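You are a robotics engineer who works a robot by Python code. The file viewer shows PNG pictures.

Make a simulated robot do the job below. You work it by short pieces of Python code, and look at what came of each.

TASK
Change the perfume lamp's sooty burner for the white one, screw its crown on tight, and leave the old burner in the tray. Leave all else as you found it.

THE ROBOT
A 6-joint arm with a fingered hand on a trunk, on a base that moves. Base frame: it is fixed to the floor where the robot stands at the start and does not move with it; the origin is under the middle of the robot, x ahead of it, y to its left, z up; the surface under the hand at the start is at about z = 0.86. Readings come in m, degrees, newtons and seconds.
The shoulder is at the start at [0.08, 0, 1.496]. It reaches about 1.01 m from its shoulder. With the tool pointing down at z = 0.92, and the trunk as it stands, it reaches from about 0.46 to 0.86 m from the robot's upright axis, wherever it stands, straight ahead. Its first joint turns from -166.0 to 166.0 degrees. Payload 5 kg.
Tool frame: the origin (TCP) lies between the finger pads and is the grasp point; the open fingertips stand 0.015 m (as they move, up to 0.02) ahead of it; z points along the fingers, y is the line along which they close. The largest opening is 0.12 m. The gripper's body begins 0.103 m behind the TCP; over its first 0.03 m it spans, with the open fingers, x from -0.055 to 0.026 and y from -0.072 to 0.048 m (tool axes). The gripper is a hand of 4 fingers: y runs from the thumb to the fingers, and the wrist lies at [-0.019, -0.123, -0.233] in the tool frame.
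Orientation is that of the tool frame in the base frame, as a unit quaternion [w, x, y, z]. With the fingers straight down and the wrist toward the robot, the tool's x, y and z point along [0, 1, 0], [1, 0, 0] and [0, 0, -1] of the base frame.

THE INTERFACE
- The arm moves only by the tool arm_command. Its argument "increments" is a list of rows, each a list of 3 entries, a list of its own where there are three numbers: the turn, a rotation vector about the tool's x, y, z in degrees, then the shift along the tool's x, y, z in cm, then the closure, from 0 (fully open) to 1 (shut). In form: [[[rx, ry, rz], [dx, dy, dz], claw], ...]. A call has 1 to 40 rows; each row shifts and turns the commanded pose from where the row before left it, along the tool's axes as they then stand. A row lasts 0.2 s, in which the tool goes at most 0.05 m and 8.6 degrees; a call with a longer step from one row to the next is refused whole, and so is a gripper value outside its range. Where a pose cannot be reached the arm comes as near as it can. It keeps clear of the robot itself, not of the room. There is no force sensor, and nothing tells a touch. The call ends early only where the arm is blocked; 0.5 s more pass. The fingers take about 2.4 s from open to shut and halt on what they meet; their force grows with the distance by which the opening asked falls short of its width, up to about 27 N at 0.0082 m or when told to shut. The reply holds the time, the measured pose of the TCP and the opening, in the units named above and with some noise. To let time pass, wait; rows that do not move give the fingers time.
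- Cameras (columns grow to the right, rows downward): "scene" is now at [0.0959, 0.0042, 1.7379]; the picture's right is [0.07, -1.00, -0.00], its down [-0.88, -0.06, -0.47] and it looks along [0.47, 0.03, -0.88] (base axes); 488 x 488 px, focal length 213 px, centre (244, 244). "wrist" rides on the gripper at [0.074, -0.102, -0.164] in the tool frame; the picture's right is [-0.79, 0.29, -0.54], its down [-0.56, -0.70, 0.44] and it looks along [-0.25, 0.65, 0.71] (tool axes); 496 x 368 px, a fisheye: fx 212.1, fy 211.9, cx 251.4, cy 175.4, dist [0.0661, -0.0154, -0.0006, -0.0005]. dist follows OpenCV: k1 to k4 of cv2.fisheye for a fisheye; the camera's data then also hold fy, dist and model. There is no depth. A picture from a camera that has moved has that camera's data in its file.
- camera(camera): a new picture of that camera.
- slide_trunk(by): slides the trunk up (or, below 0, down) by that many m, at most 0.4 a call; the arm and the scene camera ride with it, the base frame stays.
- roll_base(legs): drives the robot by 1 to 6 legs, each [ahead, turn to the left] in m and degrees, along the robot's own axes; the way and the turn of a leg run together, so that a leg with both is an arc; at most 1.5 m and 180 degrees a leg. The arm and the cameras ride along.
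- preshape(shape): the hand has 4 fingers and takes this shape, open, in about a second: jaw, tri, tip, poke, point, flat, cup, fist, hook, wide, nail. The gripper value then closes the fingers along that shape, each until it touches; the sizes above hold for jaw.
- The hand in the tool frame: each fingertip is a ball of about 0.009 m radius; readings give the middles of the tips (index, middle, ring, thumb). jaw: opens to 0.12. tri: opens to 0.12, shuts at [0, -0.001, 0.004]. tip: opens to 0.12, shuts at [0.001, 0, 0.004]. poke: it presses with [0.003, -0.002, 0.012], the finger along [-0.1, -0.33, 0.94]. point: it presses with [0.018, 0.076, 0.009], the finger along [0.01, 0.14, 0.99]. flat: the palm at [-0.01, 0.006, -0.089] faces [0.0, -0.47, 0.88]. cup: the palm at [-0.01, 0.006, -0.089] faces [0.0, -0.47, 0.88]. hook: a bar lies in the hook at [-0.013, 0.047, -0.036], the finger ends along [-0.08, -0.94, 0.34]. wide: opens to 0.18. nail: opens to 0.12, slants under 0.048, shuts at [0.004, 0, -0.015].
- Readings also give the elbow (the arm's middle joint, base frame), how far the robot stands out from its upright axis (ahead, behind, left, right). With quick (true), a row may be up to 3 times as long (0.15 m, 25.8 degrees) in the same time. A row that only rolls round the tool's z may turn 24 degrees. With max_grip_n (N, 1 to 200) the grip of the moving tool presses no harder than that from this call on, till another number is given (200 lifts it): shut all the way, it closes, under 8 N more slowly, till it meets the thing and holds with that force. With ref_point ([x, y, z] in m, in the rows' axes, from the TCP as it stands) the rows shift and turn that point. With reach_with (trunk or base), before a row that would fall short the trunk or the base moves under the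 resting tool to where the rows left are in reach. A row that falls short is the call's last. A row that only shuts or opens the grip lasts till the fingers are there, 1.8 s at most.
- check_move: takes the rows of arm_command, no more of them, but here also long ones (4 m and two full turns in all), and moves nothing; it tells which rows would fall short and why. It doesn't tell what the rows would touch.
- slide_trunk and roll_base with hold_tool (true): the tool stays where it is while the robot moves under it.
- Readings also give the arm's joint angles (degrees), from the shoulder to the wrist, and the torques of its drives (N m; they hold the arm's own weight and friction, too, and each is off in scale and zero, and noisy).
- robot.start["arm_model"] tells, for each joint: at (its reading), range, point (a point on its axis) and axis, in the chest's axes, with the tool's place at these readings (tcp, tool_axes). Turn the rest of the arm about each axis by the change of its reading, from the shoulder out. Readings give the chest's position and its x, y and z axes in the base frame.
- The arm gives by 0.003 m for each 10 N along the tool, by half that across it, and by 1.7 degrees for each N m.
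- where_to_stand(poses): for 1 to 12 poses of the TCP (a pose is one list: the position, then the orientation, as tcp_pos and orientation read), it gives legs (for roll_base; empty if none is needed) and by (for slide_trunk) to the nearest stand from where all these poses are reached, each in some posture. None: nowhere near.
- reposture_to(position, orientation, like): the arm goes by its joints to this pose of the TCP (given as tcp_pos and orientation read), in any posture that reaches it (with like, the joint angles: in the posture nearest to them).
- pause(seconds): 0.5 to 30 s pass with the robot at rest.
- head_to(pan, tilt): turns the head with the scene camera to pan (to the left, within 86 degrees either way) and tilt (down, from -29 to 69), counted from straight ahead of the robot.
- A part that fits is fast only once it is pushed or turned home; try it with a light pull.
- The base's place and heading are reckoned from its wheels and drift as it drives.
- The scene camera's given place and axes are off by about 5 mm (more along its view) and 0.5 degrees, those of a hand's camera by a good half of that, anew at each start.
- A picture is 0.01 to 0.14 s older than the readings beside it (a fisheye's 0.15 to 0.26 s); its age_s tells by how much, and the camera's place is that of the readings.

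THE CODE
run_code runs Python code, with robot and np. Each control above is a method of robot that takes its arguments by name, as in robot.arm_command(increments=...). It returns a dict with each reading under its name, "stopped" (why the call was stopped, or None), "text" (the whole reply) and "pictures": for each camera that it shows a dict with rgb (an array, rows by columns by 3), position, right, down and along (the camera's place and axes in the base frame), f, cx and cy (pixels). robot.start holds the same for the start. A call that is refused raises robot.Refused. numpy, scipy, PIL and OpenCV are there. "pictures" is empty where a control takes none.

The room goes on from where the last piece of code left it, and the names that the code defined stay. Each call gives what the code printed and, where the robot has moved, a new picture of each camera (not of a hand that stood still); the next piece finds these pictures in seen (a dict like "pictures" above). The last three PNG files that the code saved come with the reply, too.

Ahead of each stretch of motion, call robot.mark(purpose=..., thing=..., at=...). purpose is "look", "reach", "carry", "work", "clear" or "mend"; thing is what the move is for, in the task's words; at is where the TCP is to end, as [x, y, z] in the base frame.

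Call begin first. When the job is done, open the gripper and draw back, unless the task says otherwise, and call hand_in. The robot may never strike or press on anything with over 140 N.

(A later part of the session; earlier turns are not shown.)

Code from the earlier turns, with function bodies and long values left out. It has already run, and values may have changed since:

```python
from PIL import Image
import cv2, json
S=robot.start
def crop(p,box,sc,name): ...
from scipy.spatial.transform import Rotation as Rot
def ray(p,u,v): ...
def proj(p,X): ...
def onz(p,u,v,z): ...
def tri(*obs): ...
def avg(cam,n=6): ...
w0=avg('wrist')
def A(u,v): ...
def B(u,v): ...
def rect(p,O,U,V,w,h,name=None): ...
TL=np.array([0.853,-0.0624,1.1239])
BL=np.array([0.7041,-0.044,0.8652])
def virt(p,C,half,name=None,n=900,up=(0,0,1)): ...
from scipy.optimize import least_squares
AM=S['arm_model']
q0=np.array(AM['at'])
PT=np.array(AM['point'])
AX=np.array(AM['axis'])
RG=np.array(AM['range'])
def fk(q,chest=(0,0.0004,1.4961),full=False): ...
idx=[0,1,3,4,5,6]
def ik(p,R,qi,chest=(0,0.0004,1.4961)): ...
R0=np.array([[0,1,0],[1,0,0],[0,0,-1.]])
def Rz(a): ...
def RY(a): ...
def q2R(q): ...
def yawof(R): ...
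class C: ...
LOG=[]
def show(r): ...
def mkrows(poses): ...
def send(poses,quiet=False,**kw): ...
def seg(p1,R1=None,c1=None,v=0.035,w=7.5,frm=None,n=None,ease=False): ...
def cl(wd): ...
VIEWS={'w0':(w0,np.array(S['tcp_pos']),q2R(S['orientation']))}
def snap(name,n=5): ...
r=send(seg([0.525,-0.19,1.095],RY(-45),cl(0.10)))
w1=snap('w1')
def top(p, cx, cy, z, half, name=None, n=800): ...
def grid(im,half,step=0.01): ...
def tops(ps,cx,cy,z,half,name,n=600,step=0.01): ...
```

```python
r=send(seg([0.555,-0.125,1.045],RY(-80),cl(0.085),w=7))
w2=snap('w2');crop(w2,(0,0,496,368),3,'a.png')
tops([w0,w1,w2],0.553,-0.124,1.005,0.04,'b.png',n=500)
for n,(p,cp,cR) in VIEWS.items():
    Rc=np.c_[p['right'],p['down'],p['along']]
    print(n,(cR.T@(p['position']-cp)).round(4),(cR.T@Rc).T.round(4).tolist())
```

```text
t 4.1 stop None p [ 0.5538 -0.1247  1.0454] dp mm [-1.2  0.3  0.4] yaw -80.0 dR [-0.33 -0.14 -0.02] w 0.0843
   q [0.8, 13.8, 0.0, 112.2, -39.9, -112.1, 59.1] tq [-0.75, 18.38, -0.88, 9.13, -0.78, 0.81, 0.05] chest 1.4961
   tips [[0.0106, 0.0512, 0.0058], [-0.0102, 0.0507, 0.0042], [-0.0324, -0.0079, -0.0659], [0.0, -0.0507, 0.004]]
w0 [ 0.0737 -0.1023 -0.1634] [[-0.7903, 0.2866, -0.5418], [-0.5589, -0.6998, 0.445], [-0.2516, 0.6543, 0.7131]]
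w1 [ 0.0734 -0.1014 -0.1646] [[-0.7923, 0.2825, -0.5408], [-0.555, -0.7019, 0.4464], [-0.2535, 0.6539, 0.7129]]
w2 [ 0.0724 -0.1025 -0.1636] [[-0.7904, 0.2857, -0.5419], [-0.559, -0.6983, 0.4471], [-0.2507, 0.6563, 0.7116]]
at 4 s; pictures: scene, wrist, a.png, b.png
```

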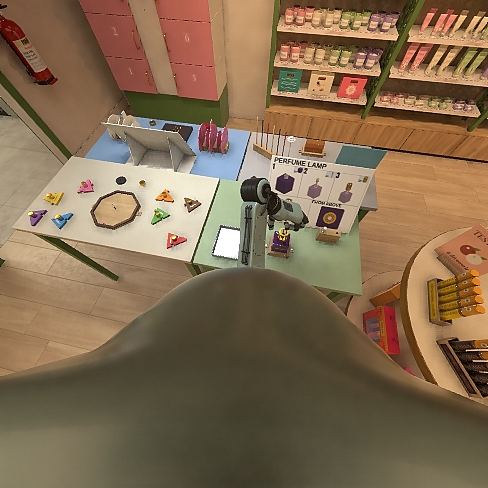

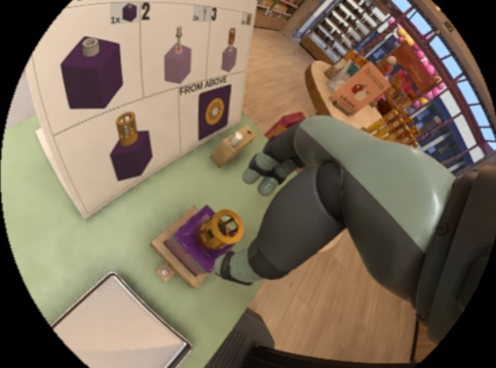

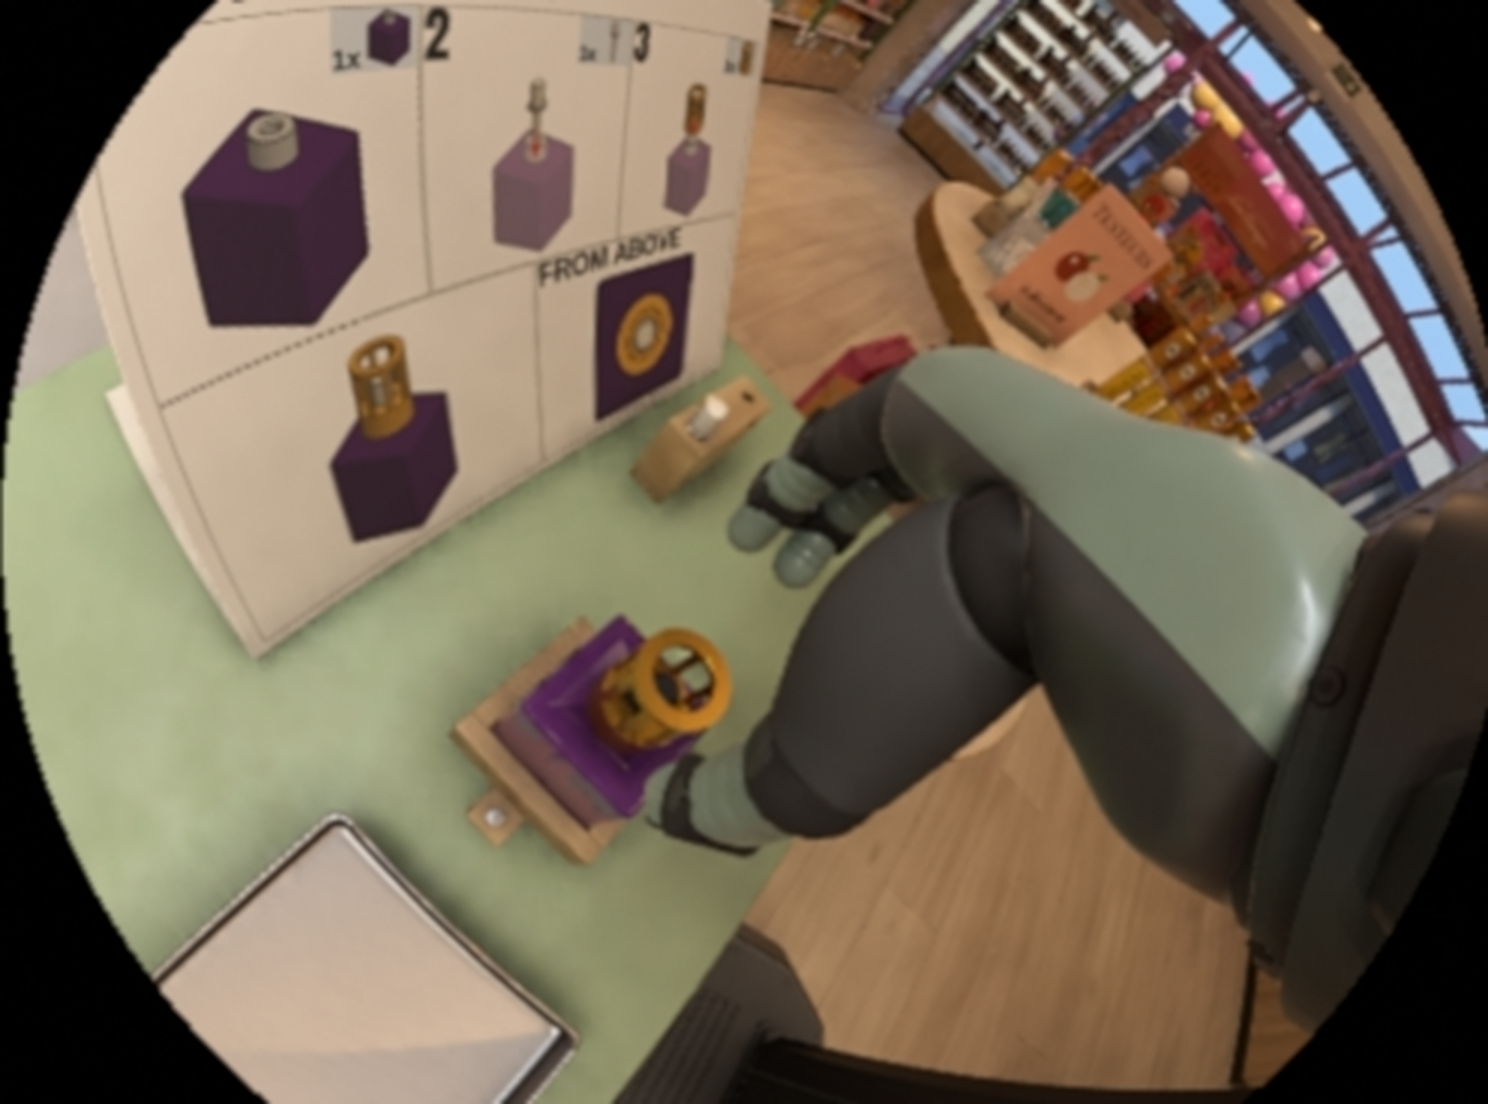

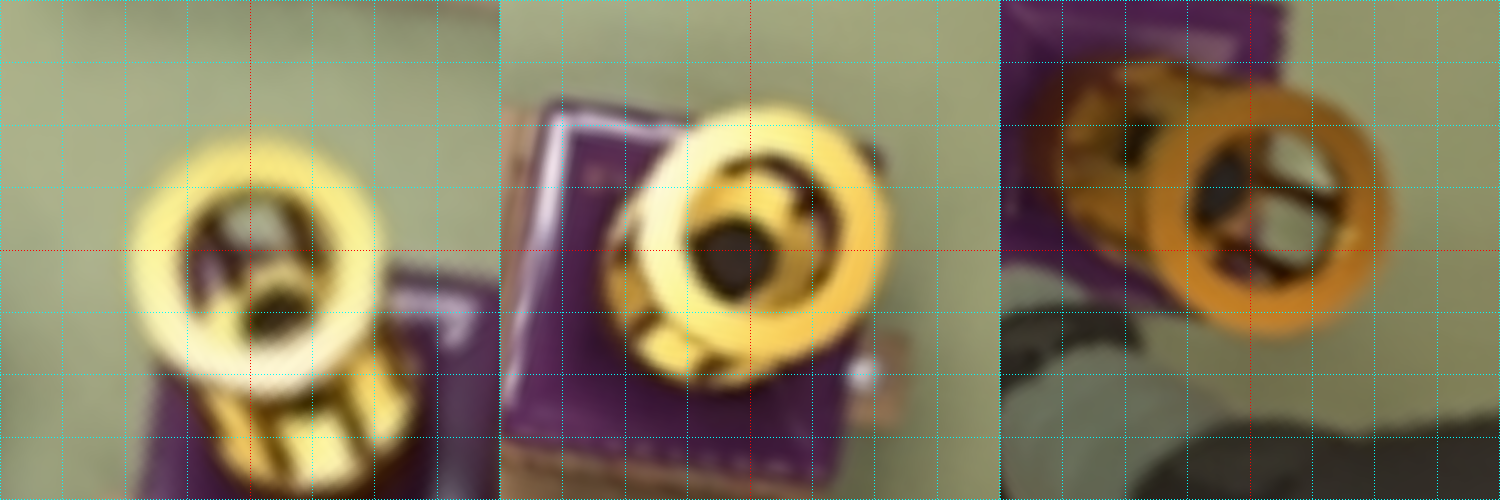

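```python
def gray(im): return cv2.cvtColor(im,cv2.COLOR_RGB2GRAY)
HM=np.zeros((368,496),np.uint8)
cv2.fillPoly(HM,[np.array([[205,255],[228,215],[238,160],[262,128],[305,108],[370,128],[496,160],[496,368],[420,368],[380,300],[340,245],[290,290],[250,295],[205,292]])],255)
yy,xx=np.mgrid[:368,:496];HM[np.hypot(xx-251.4,yy-175.4)>240]=255;HM[:4]=255;HM[-4:]=255
CU=np.array([-0.125,-0.992,0]);CU/=np.linalg.norm(CU);CV=(BL-TL);CV-=CU*(CV@CU)
CO=TL-0.01*CU-0.03*CV;CW,CH=440,320
CUU=CU*0.44;CVV=CV*1.06
def cardX(uv): uv=np.atleast_2d(uv);return CO+uv[:,:1]/(CW-1)*CUU+uv[:,1:]/(CH-1)*CVV
def cardim(p):
    im=rect(p,CO,CUU,CVV,CW,CH)
    if p.get('model')=='fisheye':
        m=dict(p);m['rgb']=255-HM;mk=rect(m,CO,CUU,CVV,CW,CH)>200
    else: mk=np.ones((CH,CW),bool)
    return gray(im).astype(np.float32),mk
ref,refm=cardim(w1)
pts=cv2.goodFeaturesToTrack(cv2.GaussianBlur(ref,(0,0),1.5),90,0.02,12,mask=cv2.erode(refm.astype(np.uint8),np.ones((25,25),np.uint8)),blockSize=9)[:,0].astype(int)
pts=np.array([q for q in pts if 22<q[0]<405 and 20<q[1]<295])
def subpix(res):
    _,mx,_,(x,y)=cv2.minMaxLoc(res)
    if not(0<x<res.shape[1]-1 and 0<y<res.shape[0]-1): return None
    dx=(res[y,x-1]-res[y,x+1])/(2*(res[y,x-1]-2*res[y,x]+res[y,x+1]));dy=(res[y-1,x]-res[y+1,x])/(2*(res[y-1,x]-2*res[y,x]+res[y+1,x]))
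    return x+dx,y+dy,mx
OBS={}
def matchcard(name,p,h=11,s=12,thr=0.9):
    im,mk=cardim(p);k=0
    pad=40;imp=np.pad(im,pad,'edge');mkp=np.pad(mk,pad);rf=np.pad(cv2.GaussianBlur(ref,(0,0),0.8),pad,'edge');imp=cv2.GaussianBlur(imp,(0,0),0.8)
    for i,(x,y) in enumerate(pts):
        X,Y=x+pad,y+pad
        o=subpix(cv2.matchTemplate(imp[Y-h-s:Y+h+s+1,X-h-s:X+h+s+1],rf[Y-h:Y+h+1,X-h:X+h+1],cv2.TM_CCOEFF_NORMED))
        if o is None or o[2]<thr: continue
        u,v=x+o[0]-s,y+o[1]-s
        if not mkp[int(v)+pad-h:int(v)+pad+h,int(u)+pad-h:int(u)+pad+h].all(): continue
        OBS.setdefault('c%d'%i,{})[name]=proj(p,cardX([u,v]))[0];k+=1
    return k
for n in VIEWS: print(n,matchcard(n,VIEWS[n][0]),len(pts))
s2=avg('scene')
Image.fromarray(np.vstack([np.hstack([cardim(w0)[0],cardim(w1)[0]]),np.hstack([cardim(w2)[0],cardim(s2)[0]])]).astype(np.uint8)).save('a.png')
Image.fromarray(np.vstack([np.hstack([grid(top(p,cx,cy,0.871,0.02,n=400),0.02,0.005) for p in (w0,w1,w2)]) for cx,cy in((0.5577,-0.0641),(0.5412,-0.1827))])).save('b.png')
tops([w0,w1,w2],0.606,-0.308,0.96,0.04,'c.png',n=500)
```

```text
w0 42 68
w1 68 68
w2 50 68
at 4 s; pictures: a.png, b.png, c.png
```

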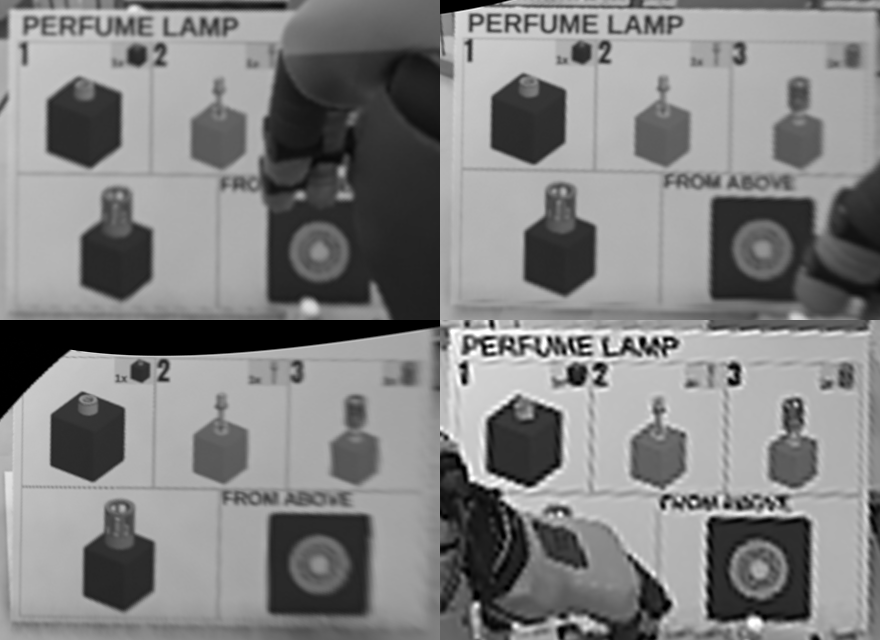

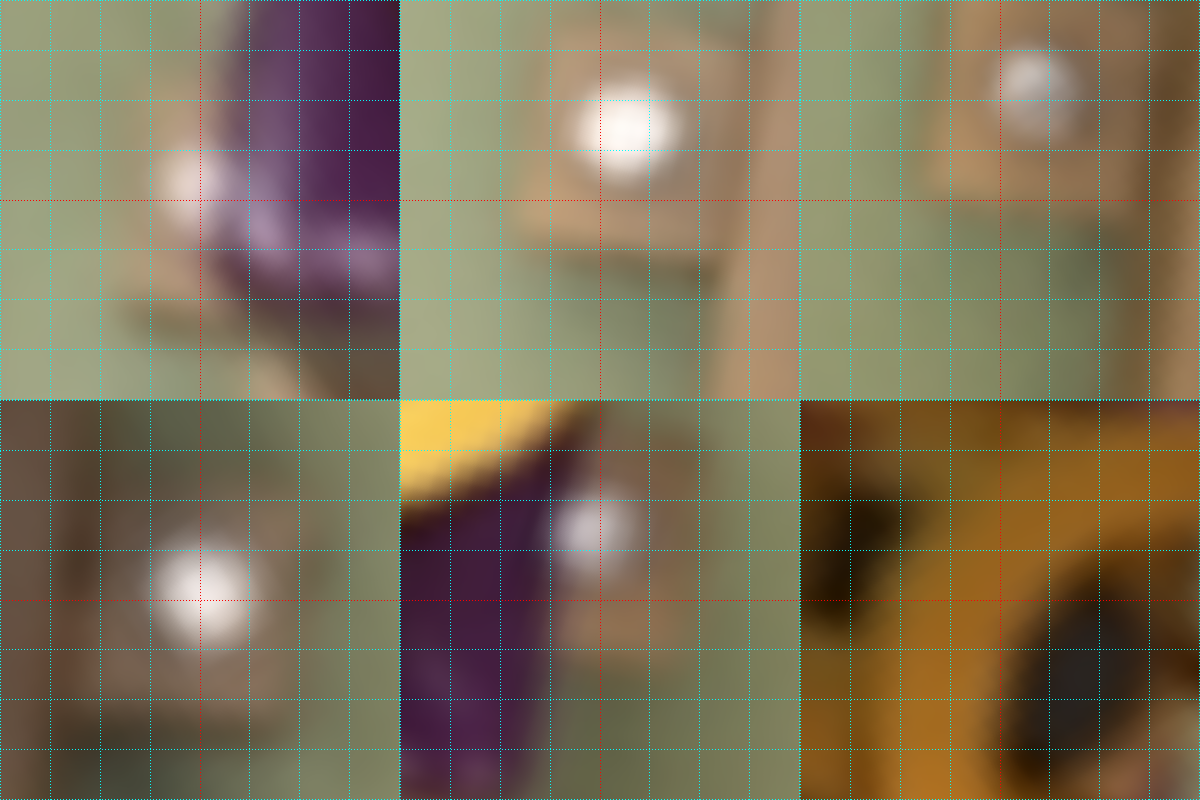

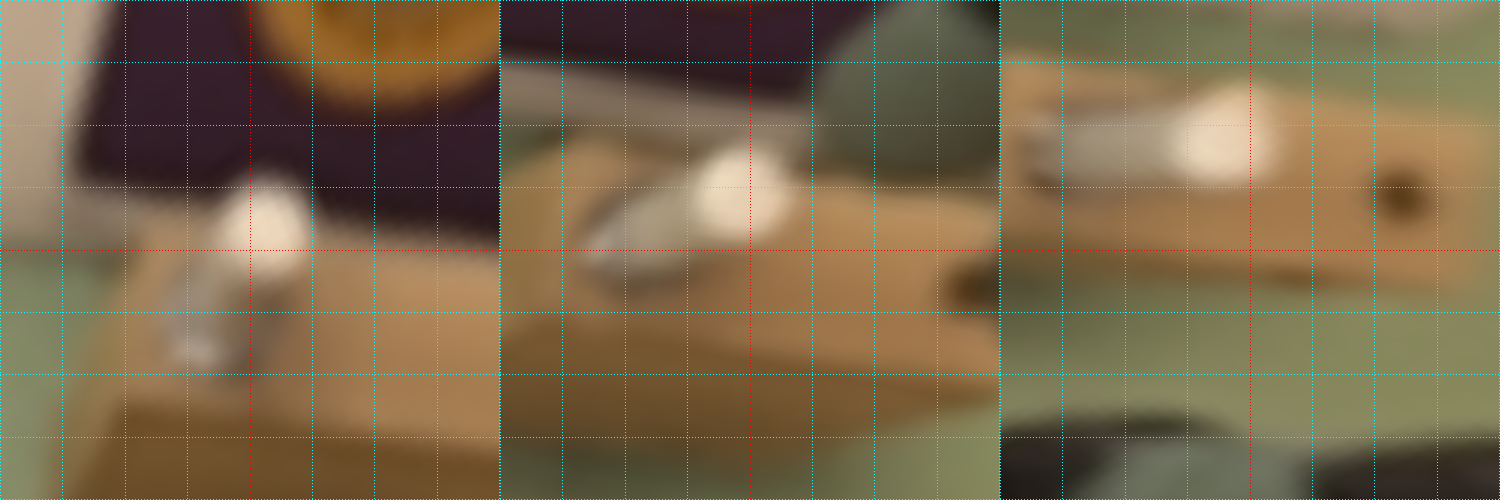

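```python
def addtop(key,name,cx,cy,z,half,n,u,v):
    X=np.array([cx+half-2*half*v/(n-1),cy+half-2*half*u/(n-1),z]);OBS.setdefault(key,{})[name]=proj(VIEWS[name][0],X)[0]
for nm,(u,v) in dict(w0=(257,264),w1=(264,233),w2=(268,210)).items(): addtop('crown',nm,0.553,-0.124,1.005,0.04,500,u,v)
for nm,(u,v) in dict(w0=(265,228),w1=(242,194),w2=(226,137)).items(): addtop('white',nm,0.606,-0.308,0.96,0.04,500,u,v)
for nm,(u,v) in dict(w0=(200,186),w1=(227,131),w2=(238,92)).items(): addtop('sL',nm,0.5577,-0.0641,0.871,0.02,400,u,v)
for nm,(u,v) in dict(w0=(206,192),w1=(186,129)).items(): addtop('sR',nm,0.5412,-0.1827,0.871,0.02,400,u,v)
# far features
sift=cv2.SIFT_create(contrastThreshold=0.02)
def far(a,b,n=900,t=0.9):
    pa,pb=VIEWS[a][0],VIEWS[b][0];d=pa['along']+pb['along']+np.array([0,0,0.9]);d/=np.linalg.norm(d)
    r=np.cross(d,[0,0,1]);r/=np.linalg.norm(r);dn=np.cross(d,r);out=[]
    for p in(pa,pb):
        O=p['position']+d-t*r-t*dn;im=gray(rect(p,O,2*t*r,2*t*dn,n,n));m=dict(p);m['rgb']=255-cv2.dilate(HM,np.ones((9,9)));mk=rect(m,O,2*t*r,2*t*dn,n,n)
        k,de=sift.detectAndCompute(im,(mk>200).astype(np.uint8));uv=np.array([x.pt for x in k])
        out.append((proj(p,O+uv[:,:1]/(n-1)*2*t*r+uv[:,1:]/(n-1)*2*t*dn),de))
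    ms=cv2.BFMatcher().knnMatch(out[0][1],out[1][1],k=2);cnt=0;seenq=set()
    for m,m2 in ms:
        if m.distance>0.7*m2.distance: continue
        ua,ub=out[0][0][m.queryIdx],out[1][0][m.trainIdx]
        if tuple(ua.round()) in seenq: continue
        seenq.add(tuple(ua.round()))
        X,e=tri((pa,*ua),(pb,*ub));D=np.linalg.norm(X-pa['position'])
        if 0.8<D<8 and e[0]/D<0.01 and (X-pa['position'])@ray(pa,*ua)[1]>0:
            OBS['f%s%s%d'%(a,b,cnt)]={a:ua,b:ub};cnt+=1
    return cnt
print(far('w0','w1'),far('w1','w2'),far('w0','w2'))
def corr(p,he,dv=None):
    Rc=np.c_[p['right'],p['down'],p['along']];u,_,vt=np.linalg.svd(Rc);Rc=u@vt
    pos=p['position']+Rc@he[:3]/1000;Rn=Rc@Rot.from_rotvec(np.radians(he[3:6])).as_matrix()
    if dv is not None:
        pos=pos+dv[:3]/1000;Rn=Rot.from_rotvec(np.radians(dv[3:])).as_matrix()@Rn
    q=dict(p);q.update(position=pos,right=Rn[:,0],down=Rn[:,1],along=Rn[:,2]);return q
from scipy.sparse import lil_matrix
def BA(sp=0.6,sr=0.1,showk=('crown','white','sL','sR')):
    global HE,DV,LM,CAM
    names=[n for n in VIEWS if any(n in o for o in OBS.values())];keys=[k for k,o in OBS.items() if len(o)>=2]
    X0=np.array([tri(*[(VIEWS[n][0],*uv) for n,uv in OBS[k].items()])[0] for k in keys])
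    per={n:([i for i,k in enumerate(keys) if n in OBS[k]],np.array([OBS[k][n] for k in keys if n in OBS[k]])) for n in names}
    nv=len(names);wt=np.array([0.35 if k[0]=='c' and k[1].isdigit() else 0.5 if k[0]=='f' else 0.3 for k in keys])
    def f(x):
        he=x[:6];dv=x[6:6+6*nv].reshape(nv,6);X=x[6+6*nv:].reshape(-1,3)/1000
        r=[he[:3]/3,he[3:]/0.35,(dv/np.array([sp]*3+[sr]*3)).ravel()]
        for j,n in enumerate(names):
            ii,uv=per[n];e=(proj(corr(VIEWS[n][0],he,dv[j]),X[ii])-uv)/wt[ii,None]
            e=e/(1+(e**2).sum(1,keepdims=True)/4)**0.35
            r.append(e.ravel())
        return np.concatenate(r)
    x=np.r_[np.zeros(6+6*nv),X0.ravel()*1000]
    npar=6+6*nv
    rowl=np.r_[np.full(npar,-1),np.concatenate([np.repeat(per[n][0],2) for n in names])].astype(int)
    for it in range(25):
        r0=f(x);J=np.zeros((len(r0),len(x)))
        for a in range(npar):
            y=x.copy();y[a]+=1e-4;J[:,a]=(f(y)-r0)/1e-4
        for a in range(3):
            y=x.copy();y[npar+a::3]+=1e-3;d=(f(y)-r0)/1e-3;rr=np.where(rowl>=0)[0];J[rr,npar+3*rowl[rr]+a]=d[rr]
        H=J.T@J+np.eye(len(x))*1e-7;st=-np.linalg.solve(H,J.T@r0);al=1
        while al>0.01 and (f(x+al*st)**2).sum()>(r0**2).sum(): al/=2
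        x=x+al*st
        if np.abs(al*st[:npar]).max()<0.003: break
    sd=np.sqrt(np.diag(np.linalg.inv(H)))
    HE=x[:6];DV=dict(zip(names,x[6:npar].reshape(nv,6)));LM=dict(zip(keys,x[npar:].reshape(-1,3)/1000));CAM={n:corr(VIEWS[n][0],HE,DV[n]) for n in names}
    print('HE',HE.round(2),'sd',sd[:6].round(2),'rms',np.sqrt(np.mean(f(x)**2)).round(2))
    for n in names: print(n,DV[n].round(2))
    for k in showk:
        if k in LM: print(k,LM[k].round(4),sd[npar+3*keys.index(k):][:3].round(1),{n:(proj(CAM[n],LM[k])[0]-uv).round(1).tolist() for n,uv in OBS[k].items()})
BA()
```

```text
1 1 0
HE [ 2.42  2.31  0.41 -0.03  0.37  0.14] sd [2.17 2.09 2.65 0.22 0.21 0.26] rms 0.29
w0 [ 0.06 -0.35  0.06 -0.01 -0.02 -0.14]
w1 [ 0.24  0.53 -0.09  0.01 -0.02  0.19]
w2 [-0.3  -0.18  0.03  0.    0.02 -0.07]
crown [ 0.5537 -0.1299  1.0019] [1.1 1.3 3.8] {'w0': [-0.2, -0.1], 'w1': [0.1, 0.1], 'w2': [-0.1, -0.2]}
white [ 0.6184 -0.3218  0.9472] [1.2 1.4 4.1] {'w0': [-0.0, 0.1], 'w1': [0.1, -0.5], 'w2': [0.0, 0.2]}
sL [ 0.5629 -0.0699  0.8676] [1.4 1.8 4.6] {'w0': [0.3, 0.1], 'w1': [-0.1, -0.0], 'w2': [0.1, 0.1]}
sR [ 0.5477 -0.189   0.8579] [1.3 1.3 5.1] {'w0': [-0.2, 0.1], 'w1': [0.1, -0.2]}
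at 4 s; pictures: none, as the robot has not moved
```

```python
def overlay(p,Xs,box,sc,name,cols=None):
    im=np.array(Image.fromarray(p['rgb']).crop(box).resize(((box[2]-box[0])*sc,(box[3]-box[1])*sc),Image.BICUBIC))
    for j,X in enumerate(Xs):
        col=(cols or [(255,0,0),(0,255,255),(0,0,255),(255,255,255),(255,0,255),(0,255,0)]*5)[j]
        for u,v in proj(p,X): cv2.circle(im,(int(round((u-box[0]+.5)*sc-.5)),int(round((v-box[1]+.5)*sc-.5))),1,col,-1)
    if name: Image.fromarray(im).save(name)
    return im
def circ(c,r,n=40,R=np.eye(3)):
    a=np.linspace(0,2*np.pi,n,endpoint=False);return np.array(c)+r*np.c_[np.cos(a),np.sin(a),0*a]@R.T
def ball(p,c,r=0.009):
    d=c-p['position'];d/=np.linalg.norm(d);a=np.cross(d,[0,0,1]);a/=np.linalg.norm(a);return circ(c,r,24,np.c_[a,np.cross(d,a),d])
r=C.last;tp=np.array(r['tcp_pos']);tR=q2R(r['orientation']);T=[tp+tR@np.array(t) for t in r['fingertips']]
c=LM['crown'];pc=CAM['w2']
overlay(pc,[np.vstack([ball(pc,T[i]) for i in(0,1,3)]),circ(c,0.0205),circ(c-[0,0,0.055],0.0205)],(150,150,290,300),7,'a.png')
virt(pc,c-[0,0,0.04],0.06,'b.png');
virt(pc,cardX([110,240])[0],0.05,'c.png');
```

```text
at 4 s; pictures: a.png, b.png, c.png
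```

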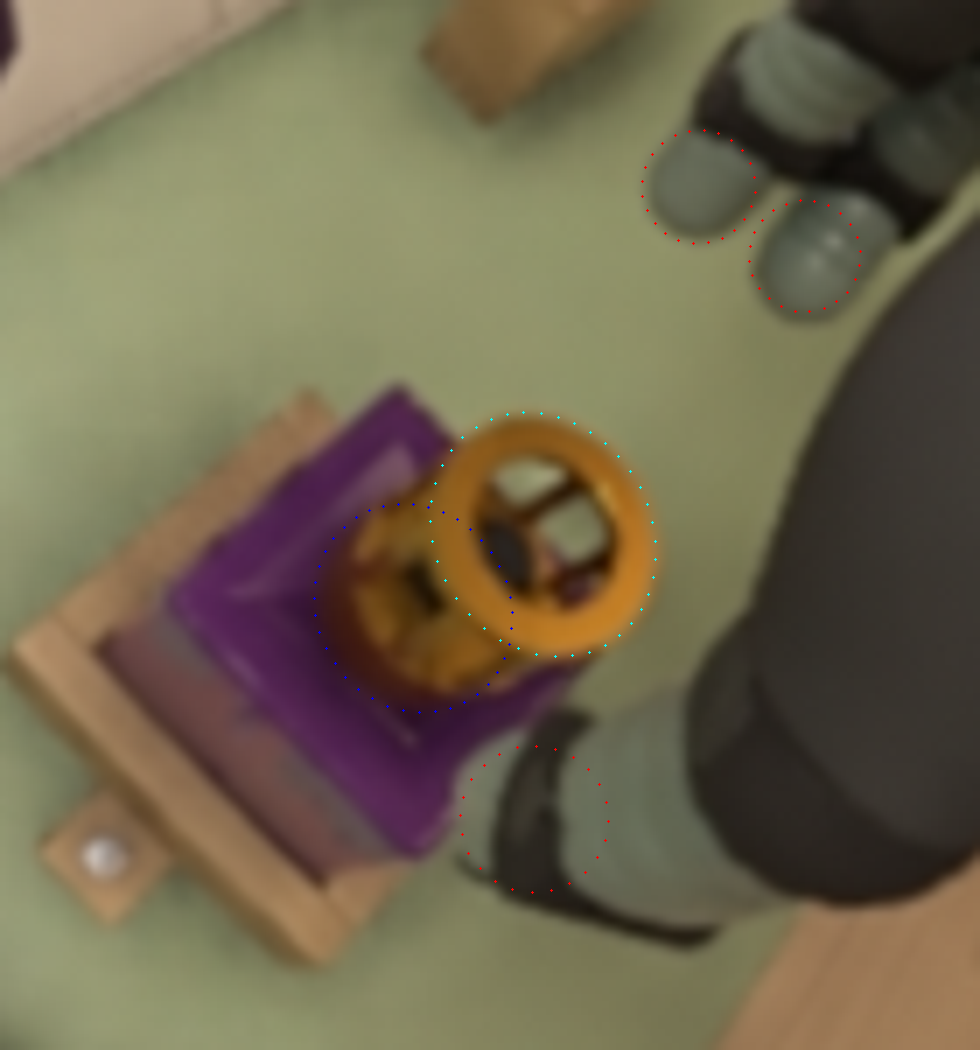

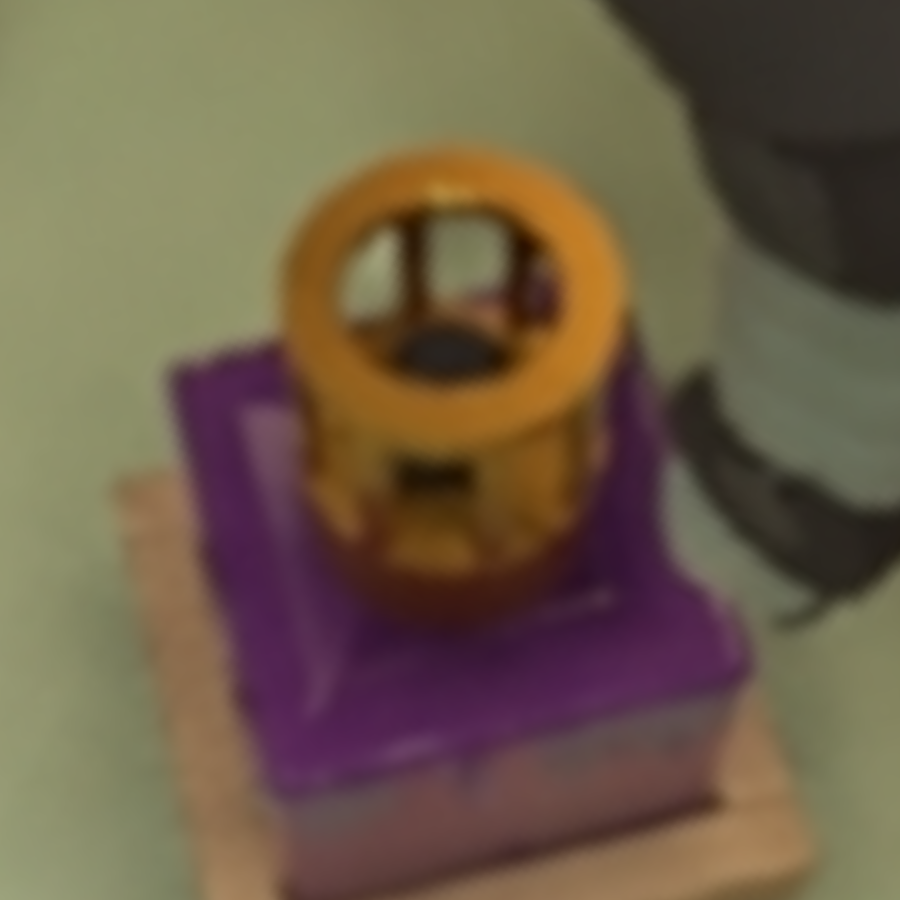

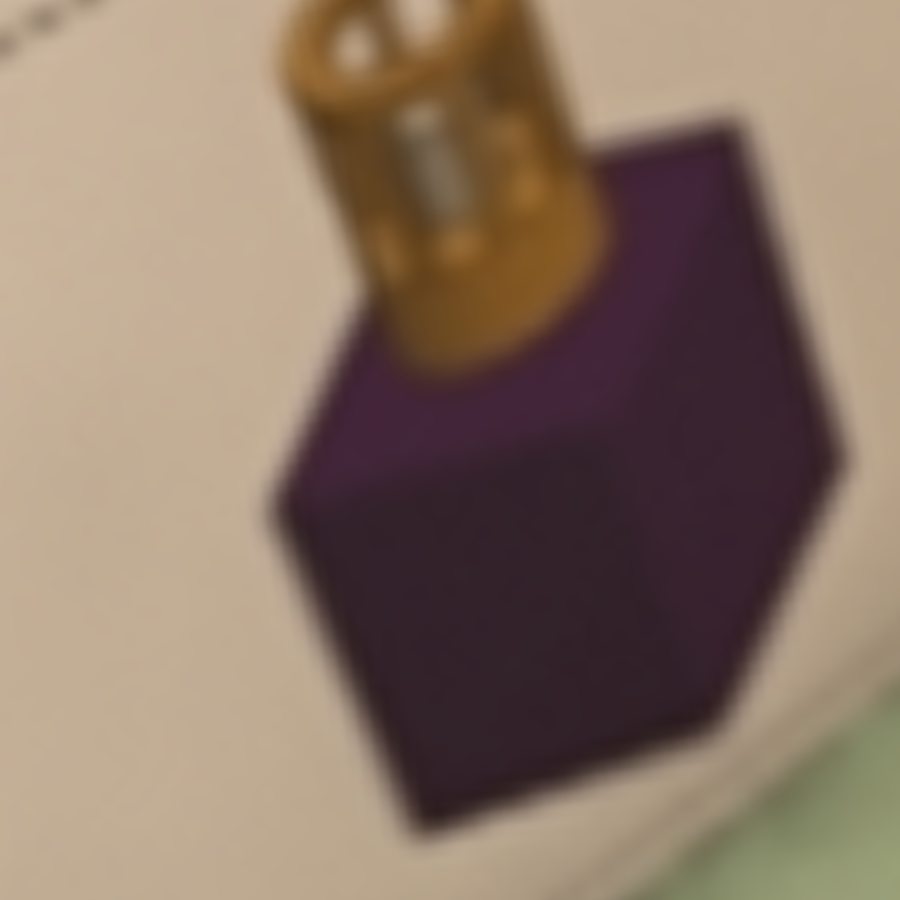

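```python
L=np.array([0.5537,-0.1299])
r=send(seg([*L,0.987],RY(-95),cl(0.066),v=0.015))
w3=snap('w3');pc=corr(w3,HE)
def tipsW(r=None):
    r=r or C.last;tp=np.array(r['tcp_pos']);tR=q2R(r['orientation']);return [tp+tR@np.array(t) for t in r['fingertips']]
T=tipsW()
overlay(pc,[np.vstack([ball(pc,T[i]) for i in(0,1,3)]),circ(c,0.0205),circ(c-[0,0,0.055],0.0205)],(170,150,310,300),7,'a.png')
tops([pc],*L,1.002,0.04,'b.png',n=800,step=0.005)
print(matchcard('w3',w3))
```

```text
t 5.4 stop None p [ 0.5526 -0.1296  0.988 ] dp mm [-1.1  0.3  1. ] yaw -94.9 dR [-0.12 -0.11  0.07] w 0.0616
   q [0.6, 14.5, 0.0, 100.7, -40.5, -112.3, 77.4] tq [-1.71, 18.11, -0.86, 9.59, -0.98, 0.54, 0.02] chest 1.4961
   tips [[0.0102, 0.0385, 0.0051], [-0.0123, 0.0409, 0.0042], [-0.0329, -0.008, -0.0668], [0.0, -0.0372, 0.0032]]
25
at 5 s; pictures: scene, wrist, a.png, b.png
```

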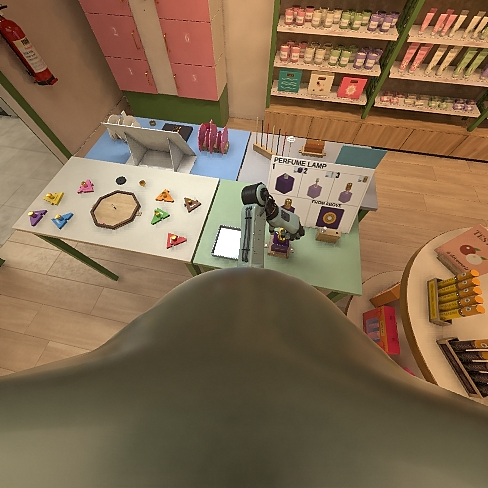

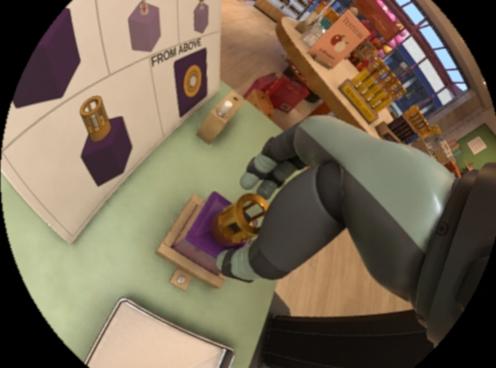

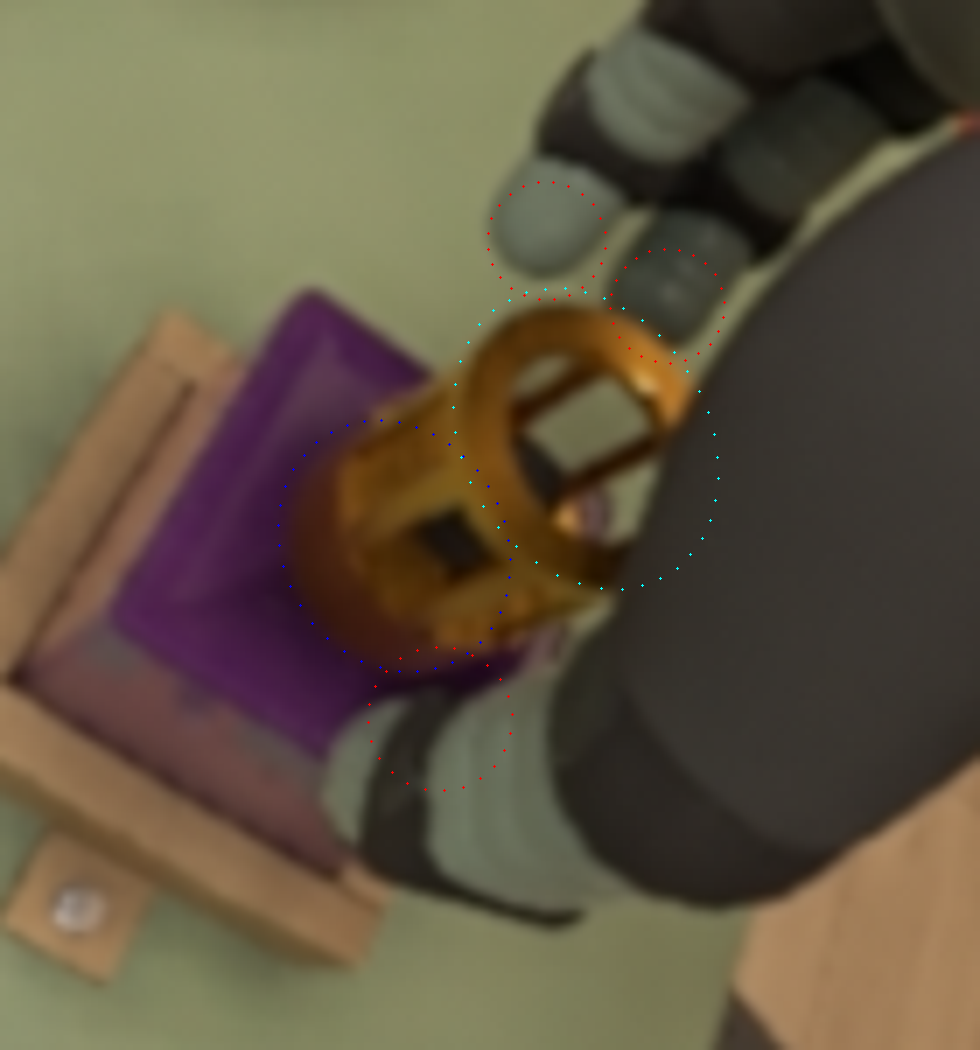

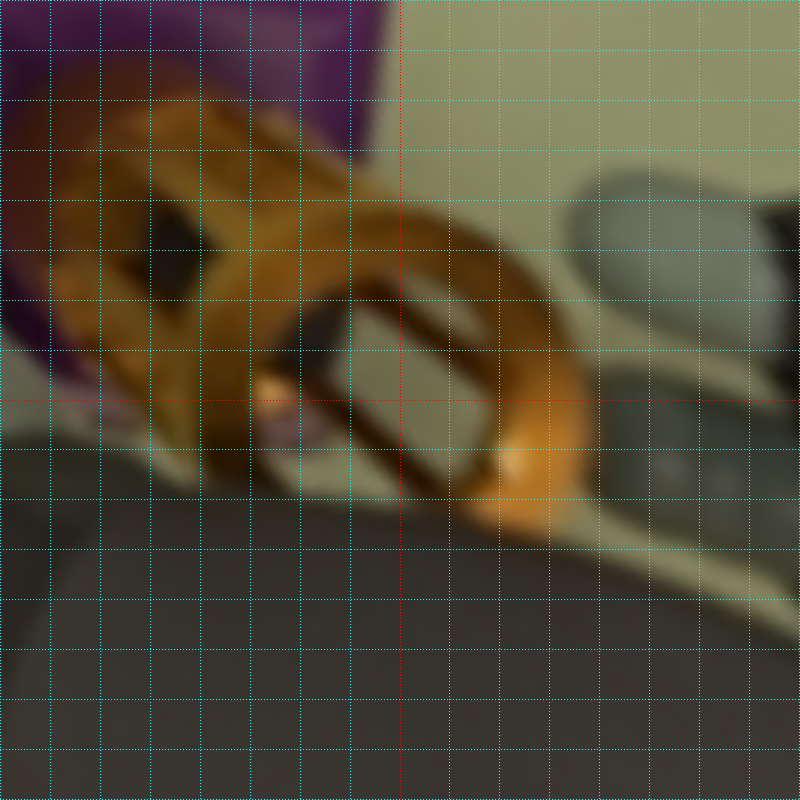

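```python
import time
rr=robot.camera(camera='wrist');print(rr['taken'],rr['text'],rr['pictures']['wrist']['age_s'])
w3o=w3
w3=snap('w3');pc=corr(w3,HE)
print(w3['position']-w3o['position'],w3['along']-w3o['along'])
overlay(pc,[np.vstack([ball(pc,T[i]) for i in(0,1,3)]),circ(c,0.0205),circ(c-[0,0,0.055],0.0205)],(170,150,310,300),7,'a.png')
tops([pc],*L,1.002,0.04,'b.png',n=800,step=0.005)
for i in range(4):
    rr=robot.camera(camera='wrist');print(rr['taken'],rr['pictures']['wrist']['position'],rr['pictures']['wrist']['age_s'])
```

```text
taken 0.193
[0. 0. 0.] [0. 0. 0.]
 [ 0.6343 -0.0348  1.1502] 0.193
 [ 0.6343 -0.0348  1.1502] 0.193
 [ 0.6343 -0.0348  1.1502] 0.193
 [ 0.6343 -0.0348  1.1502] 0.193
at 5 s; pictures: a.png, b.png
```

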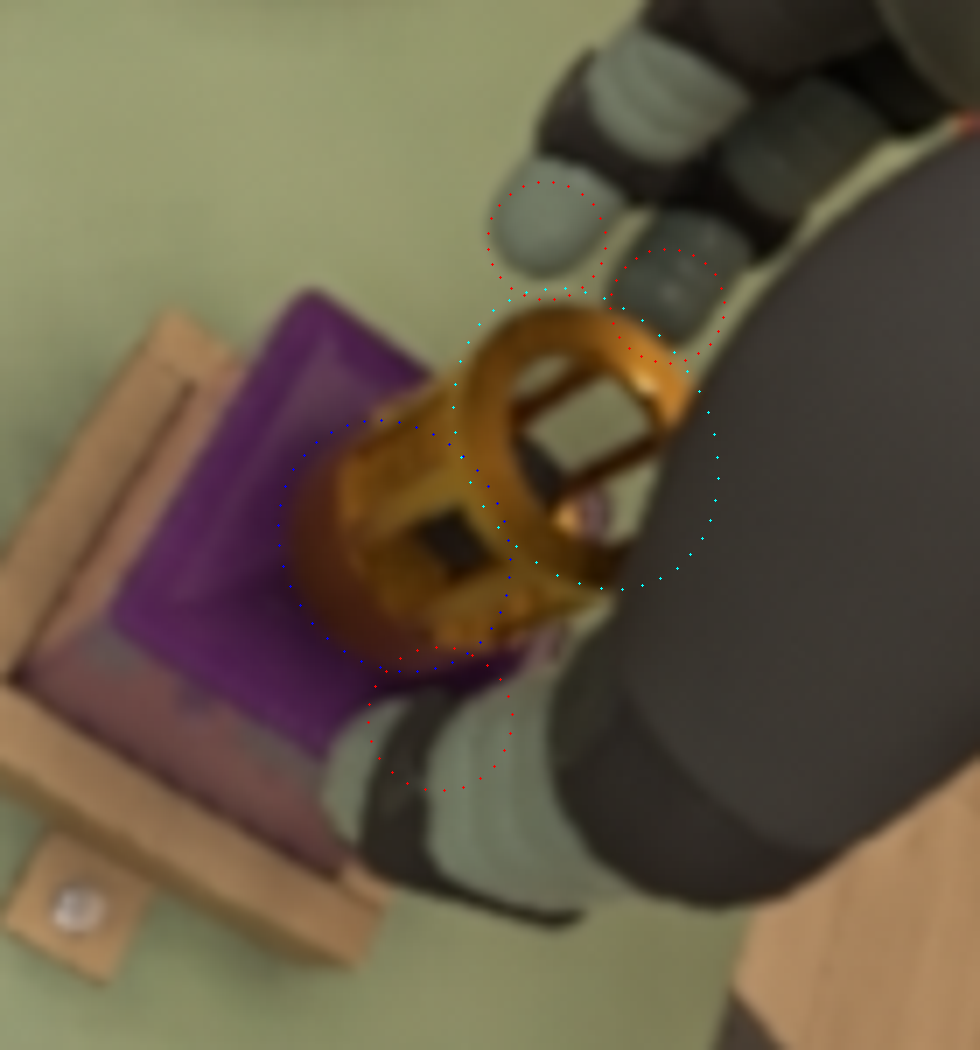

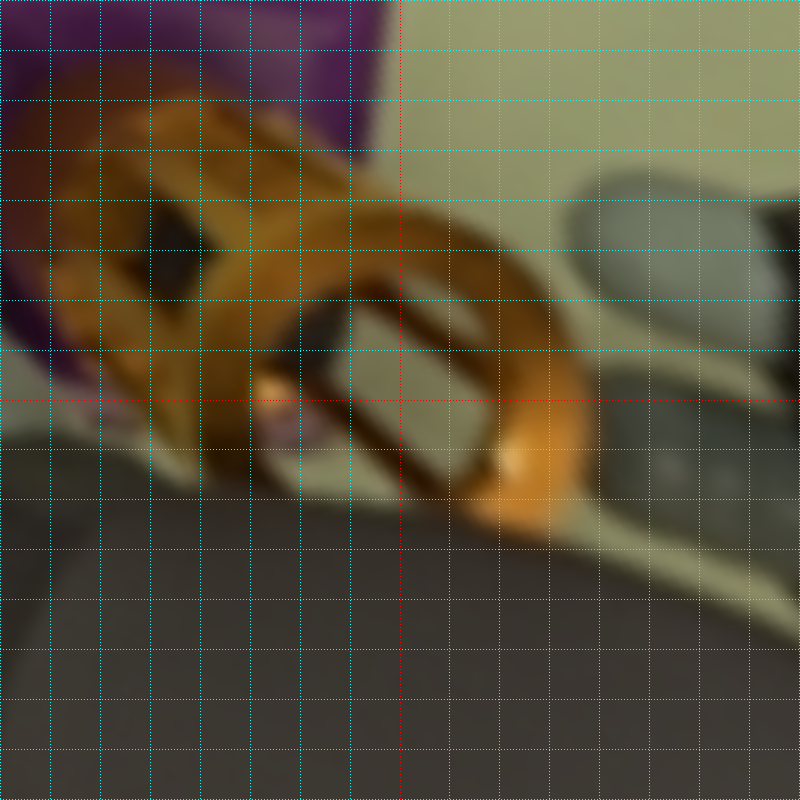

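```python
r=robot.pause(seconds=0.5);C.last=r;show(r)
w3=snap('w3');pc=corr(w3,HE);T=tipsW()
overlay(pc,[np.vstack([ball(pc,T[i]) for i in(0,1,3)]),circ(c,0.0205),circ(c-[0,0,0.055],0.0205)],(170,150,310,300),7,'a.png')
tops([pc],*L,1.002,0.04,'b.png',n=800,step=0.005)
for o in OBS.values(): o.pop('w3',None)
print(matchcard('w3',w3))
Image.fromarray(np.hstack([grid(top(w3,0.5577,-0.0641,0.871,0.02,n=400),0.02,0.005),grid(top(w3,0.606,-0.308,0.96,0.04,n=400),0.04,0.01)])).save('c.png')
```

```text
t 5.9 stop None p [ 0.5525 -0.1299  0.9877] dp mm [-1.2  0.   0.7] yaw -94.9 dR [-0.11  0.    0.07] w 0.0657
   q [0.6, 14.6, 0.0, 100.5, -40.5, -112.3, 77.4] tq [-1.05, 18.47, -1.07, 9.23, -1.0, 0.44, 0.07] chest 1.4961
   tips [[0.0111, 0.0412, 0.0055], [-0.0124, 0.042, 0.0051], [-0.0334, -0.0077, -0.0653], [0.0003, -0.0434, 0.0028]]
25
at 6 s; pictures: scene, wrist, a.png, b.png, c.png
```

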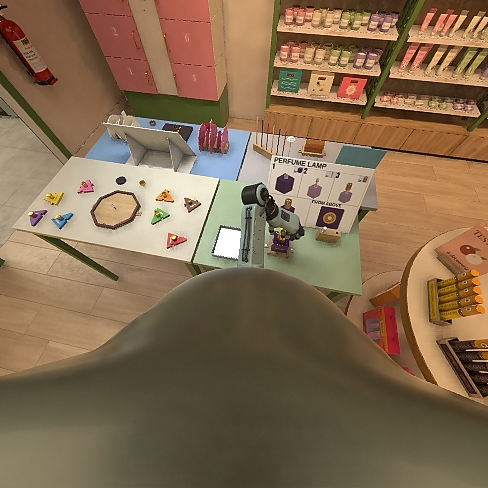

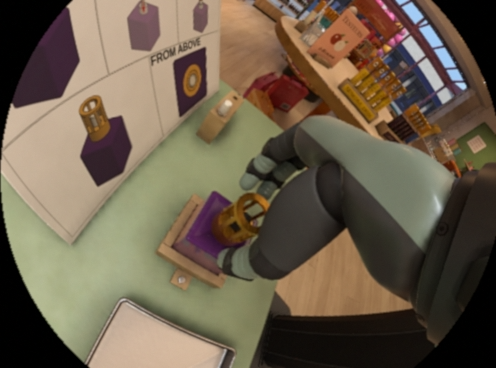

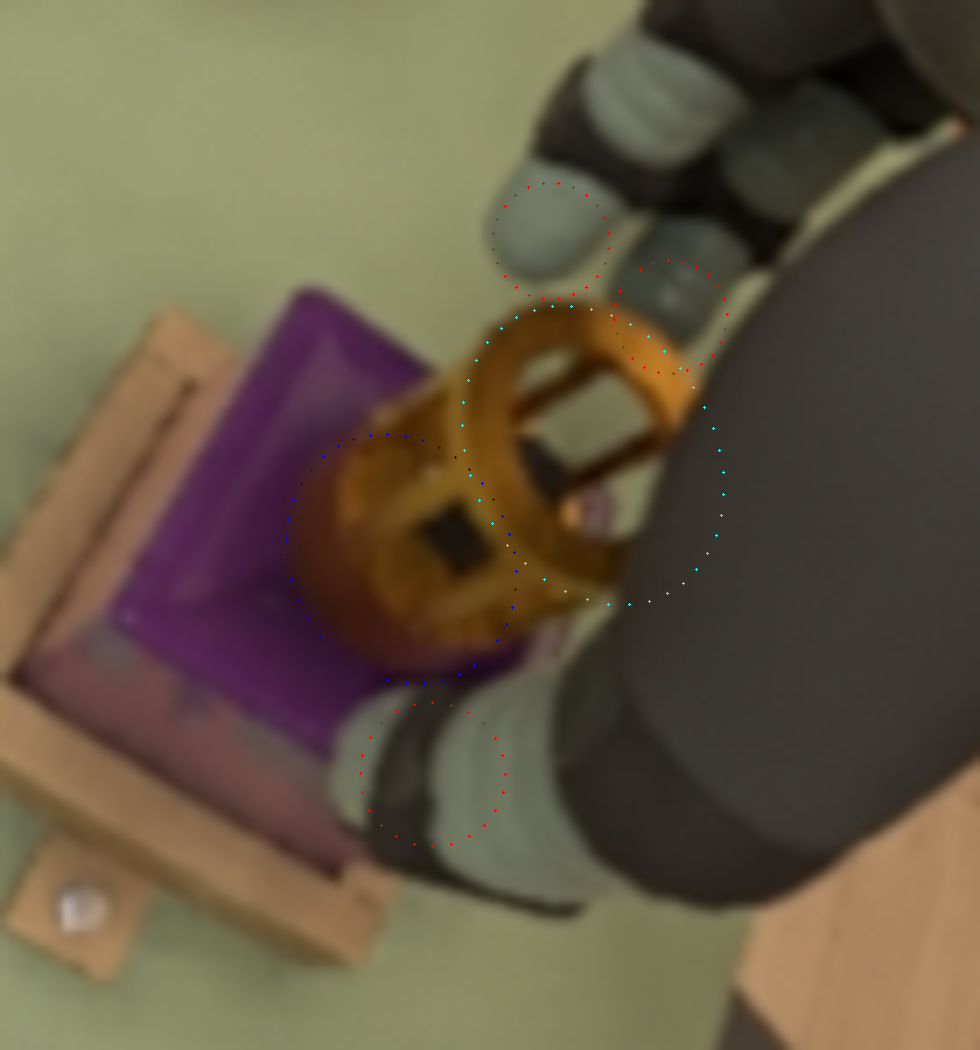

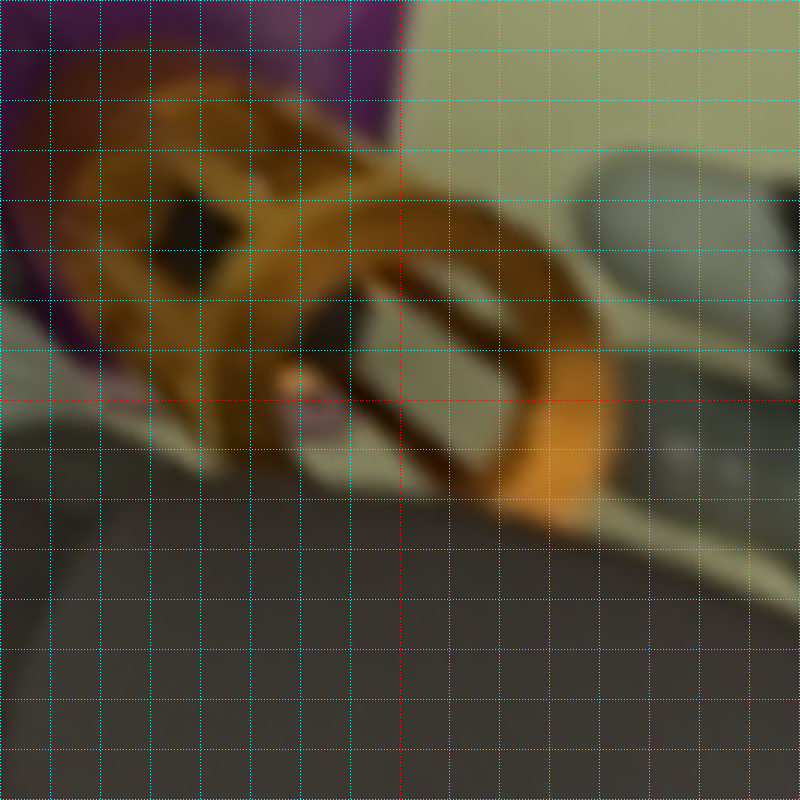

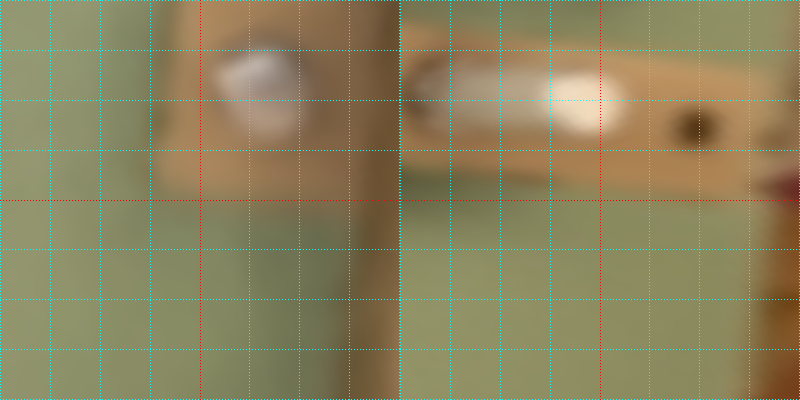

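```python
RD={'w0':S,'w1':LOG[0][2],'w2':LOG[1][2],'w3o':LOG[2][2],'w3':C.last}
PP={'w0':w0,'w1':w1,'w2':w2,'w3o':w3o,'w3':w3}
Ts=[];Rs=[]
for n,r in RD.items():
    p=PP[n];tR=q2R(r['orientation']);Rc=np.c_[p['right'],p['down'],p['along']]
    t=tR.T@(p['position']-r['tcp_pos']);Ts.append(t);Rs.append(tR.T@Rc)
    pf,Rf=fk(r['joint angles'],np.array(r['chest position']))
    print(n,(t*1000).round(1),np.degrees(Rot.from_matrix(Rs[-1]@Rs[0].T).as_rotvec()).round(2),'fk',((pf-r['tcp_pos'])*1000).round(1),np.degrees(Rot.from_matrix(Rf@tR.T).as_rotvec()).round(2),r['orientation'],r['robot x, y, heading'],r['chest position'])
print(S['pictures']['wrist']['position'],w0['position'],S['pictures']['wrist']['along'],w0['along'])
print(seen['wrist']['position'],w3['position'],seen['wrist']['along'],w3['along'])
```

```text
w0 [  73.7 -102.3 -163.4] [ 0. -0. -0.] fk [-1.   0.1  1.2] [ 0.03 -0.09 -0.03] [0.0, 0.707, 0.707, -0.001] [-0.001, 0.0004, 0.1] [0.0, 0.0004, 1.4961]
w1 [  72.5 -101.7 -163.2] [0.1  0.02 0.03] fk [-0.5  1.2  0. ] [ 0.01 -0.06 -0.02] [0.001, 0.925, 0.381, 0.001] [-0.001, 0.0004, 0.1] [0.0003, 0.0008, 1.4961]
w2 [  73.7 -101.  -163.7] [ 0.21 -0.04 -0.05] fk [-0.4  0.8  0.7] [ 0.1   0.08 -0.01] [0.003, 0.996, 0.087, 0.001] [-0.001, 0.0004, 0.1] [0.0004, 0.0007, 1.4961]
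w3o [  73.6 -101.2 -162.2] [ 0.25 -0.16 -0.16] fk [0.  0.9 0.6] [0.06 0.03 0.05] [0.001, 0.999, -0.043, 0.001] [-0.001, 0.0004, 0.1] [0.0001, 0.0004, 1.4961]
w3 [  76.1 -100.9 -164.1] [ 0.21 -0.1  -0.06] fk [0.6 1.1 0.6] [0.06 0.01 0.05] [0.001, 0.999, -0.043, 0.0] [-0.001, 0.0004, 0.1] [0.0001, 0.0004, 1.4961]
[ 0.3863 -0.1938  1.306 ] [ 0.3863 -0.1938  1.306 ] [ 0.6533 -0.2526 -0.7137] [ 0.6533 -0.2526 -0.7137]
[ 0.637  -0.0356  1.1516] [ 0.637  -0.0356  1.1516] [-0.3073 -0.6294 -0.7138] [-0.3073 -0.6294 -0.7138]
at 6 s; pictures: none, as the robot has not moved
```

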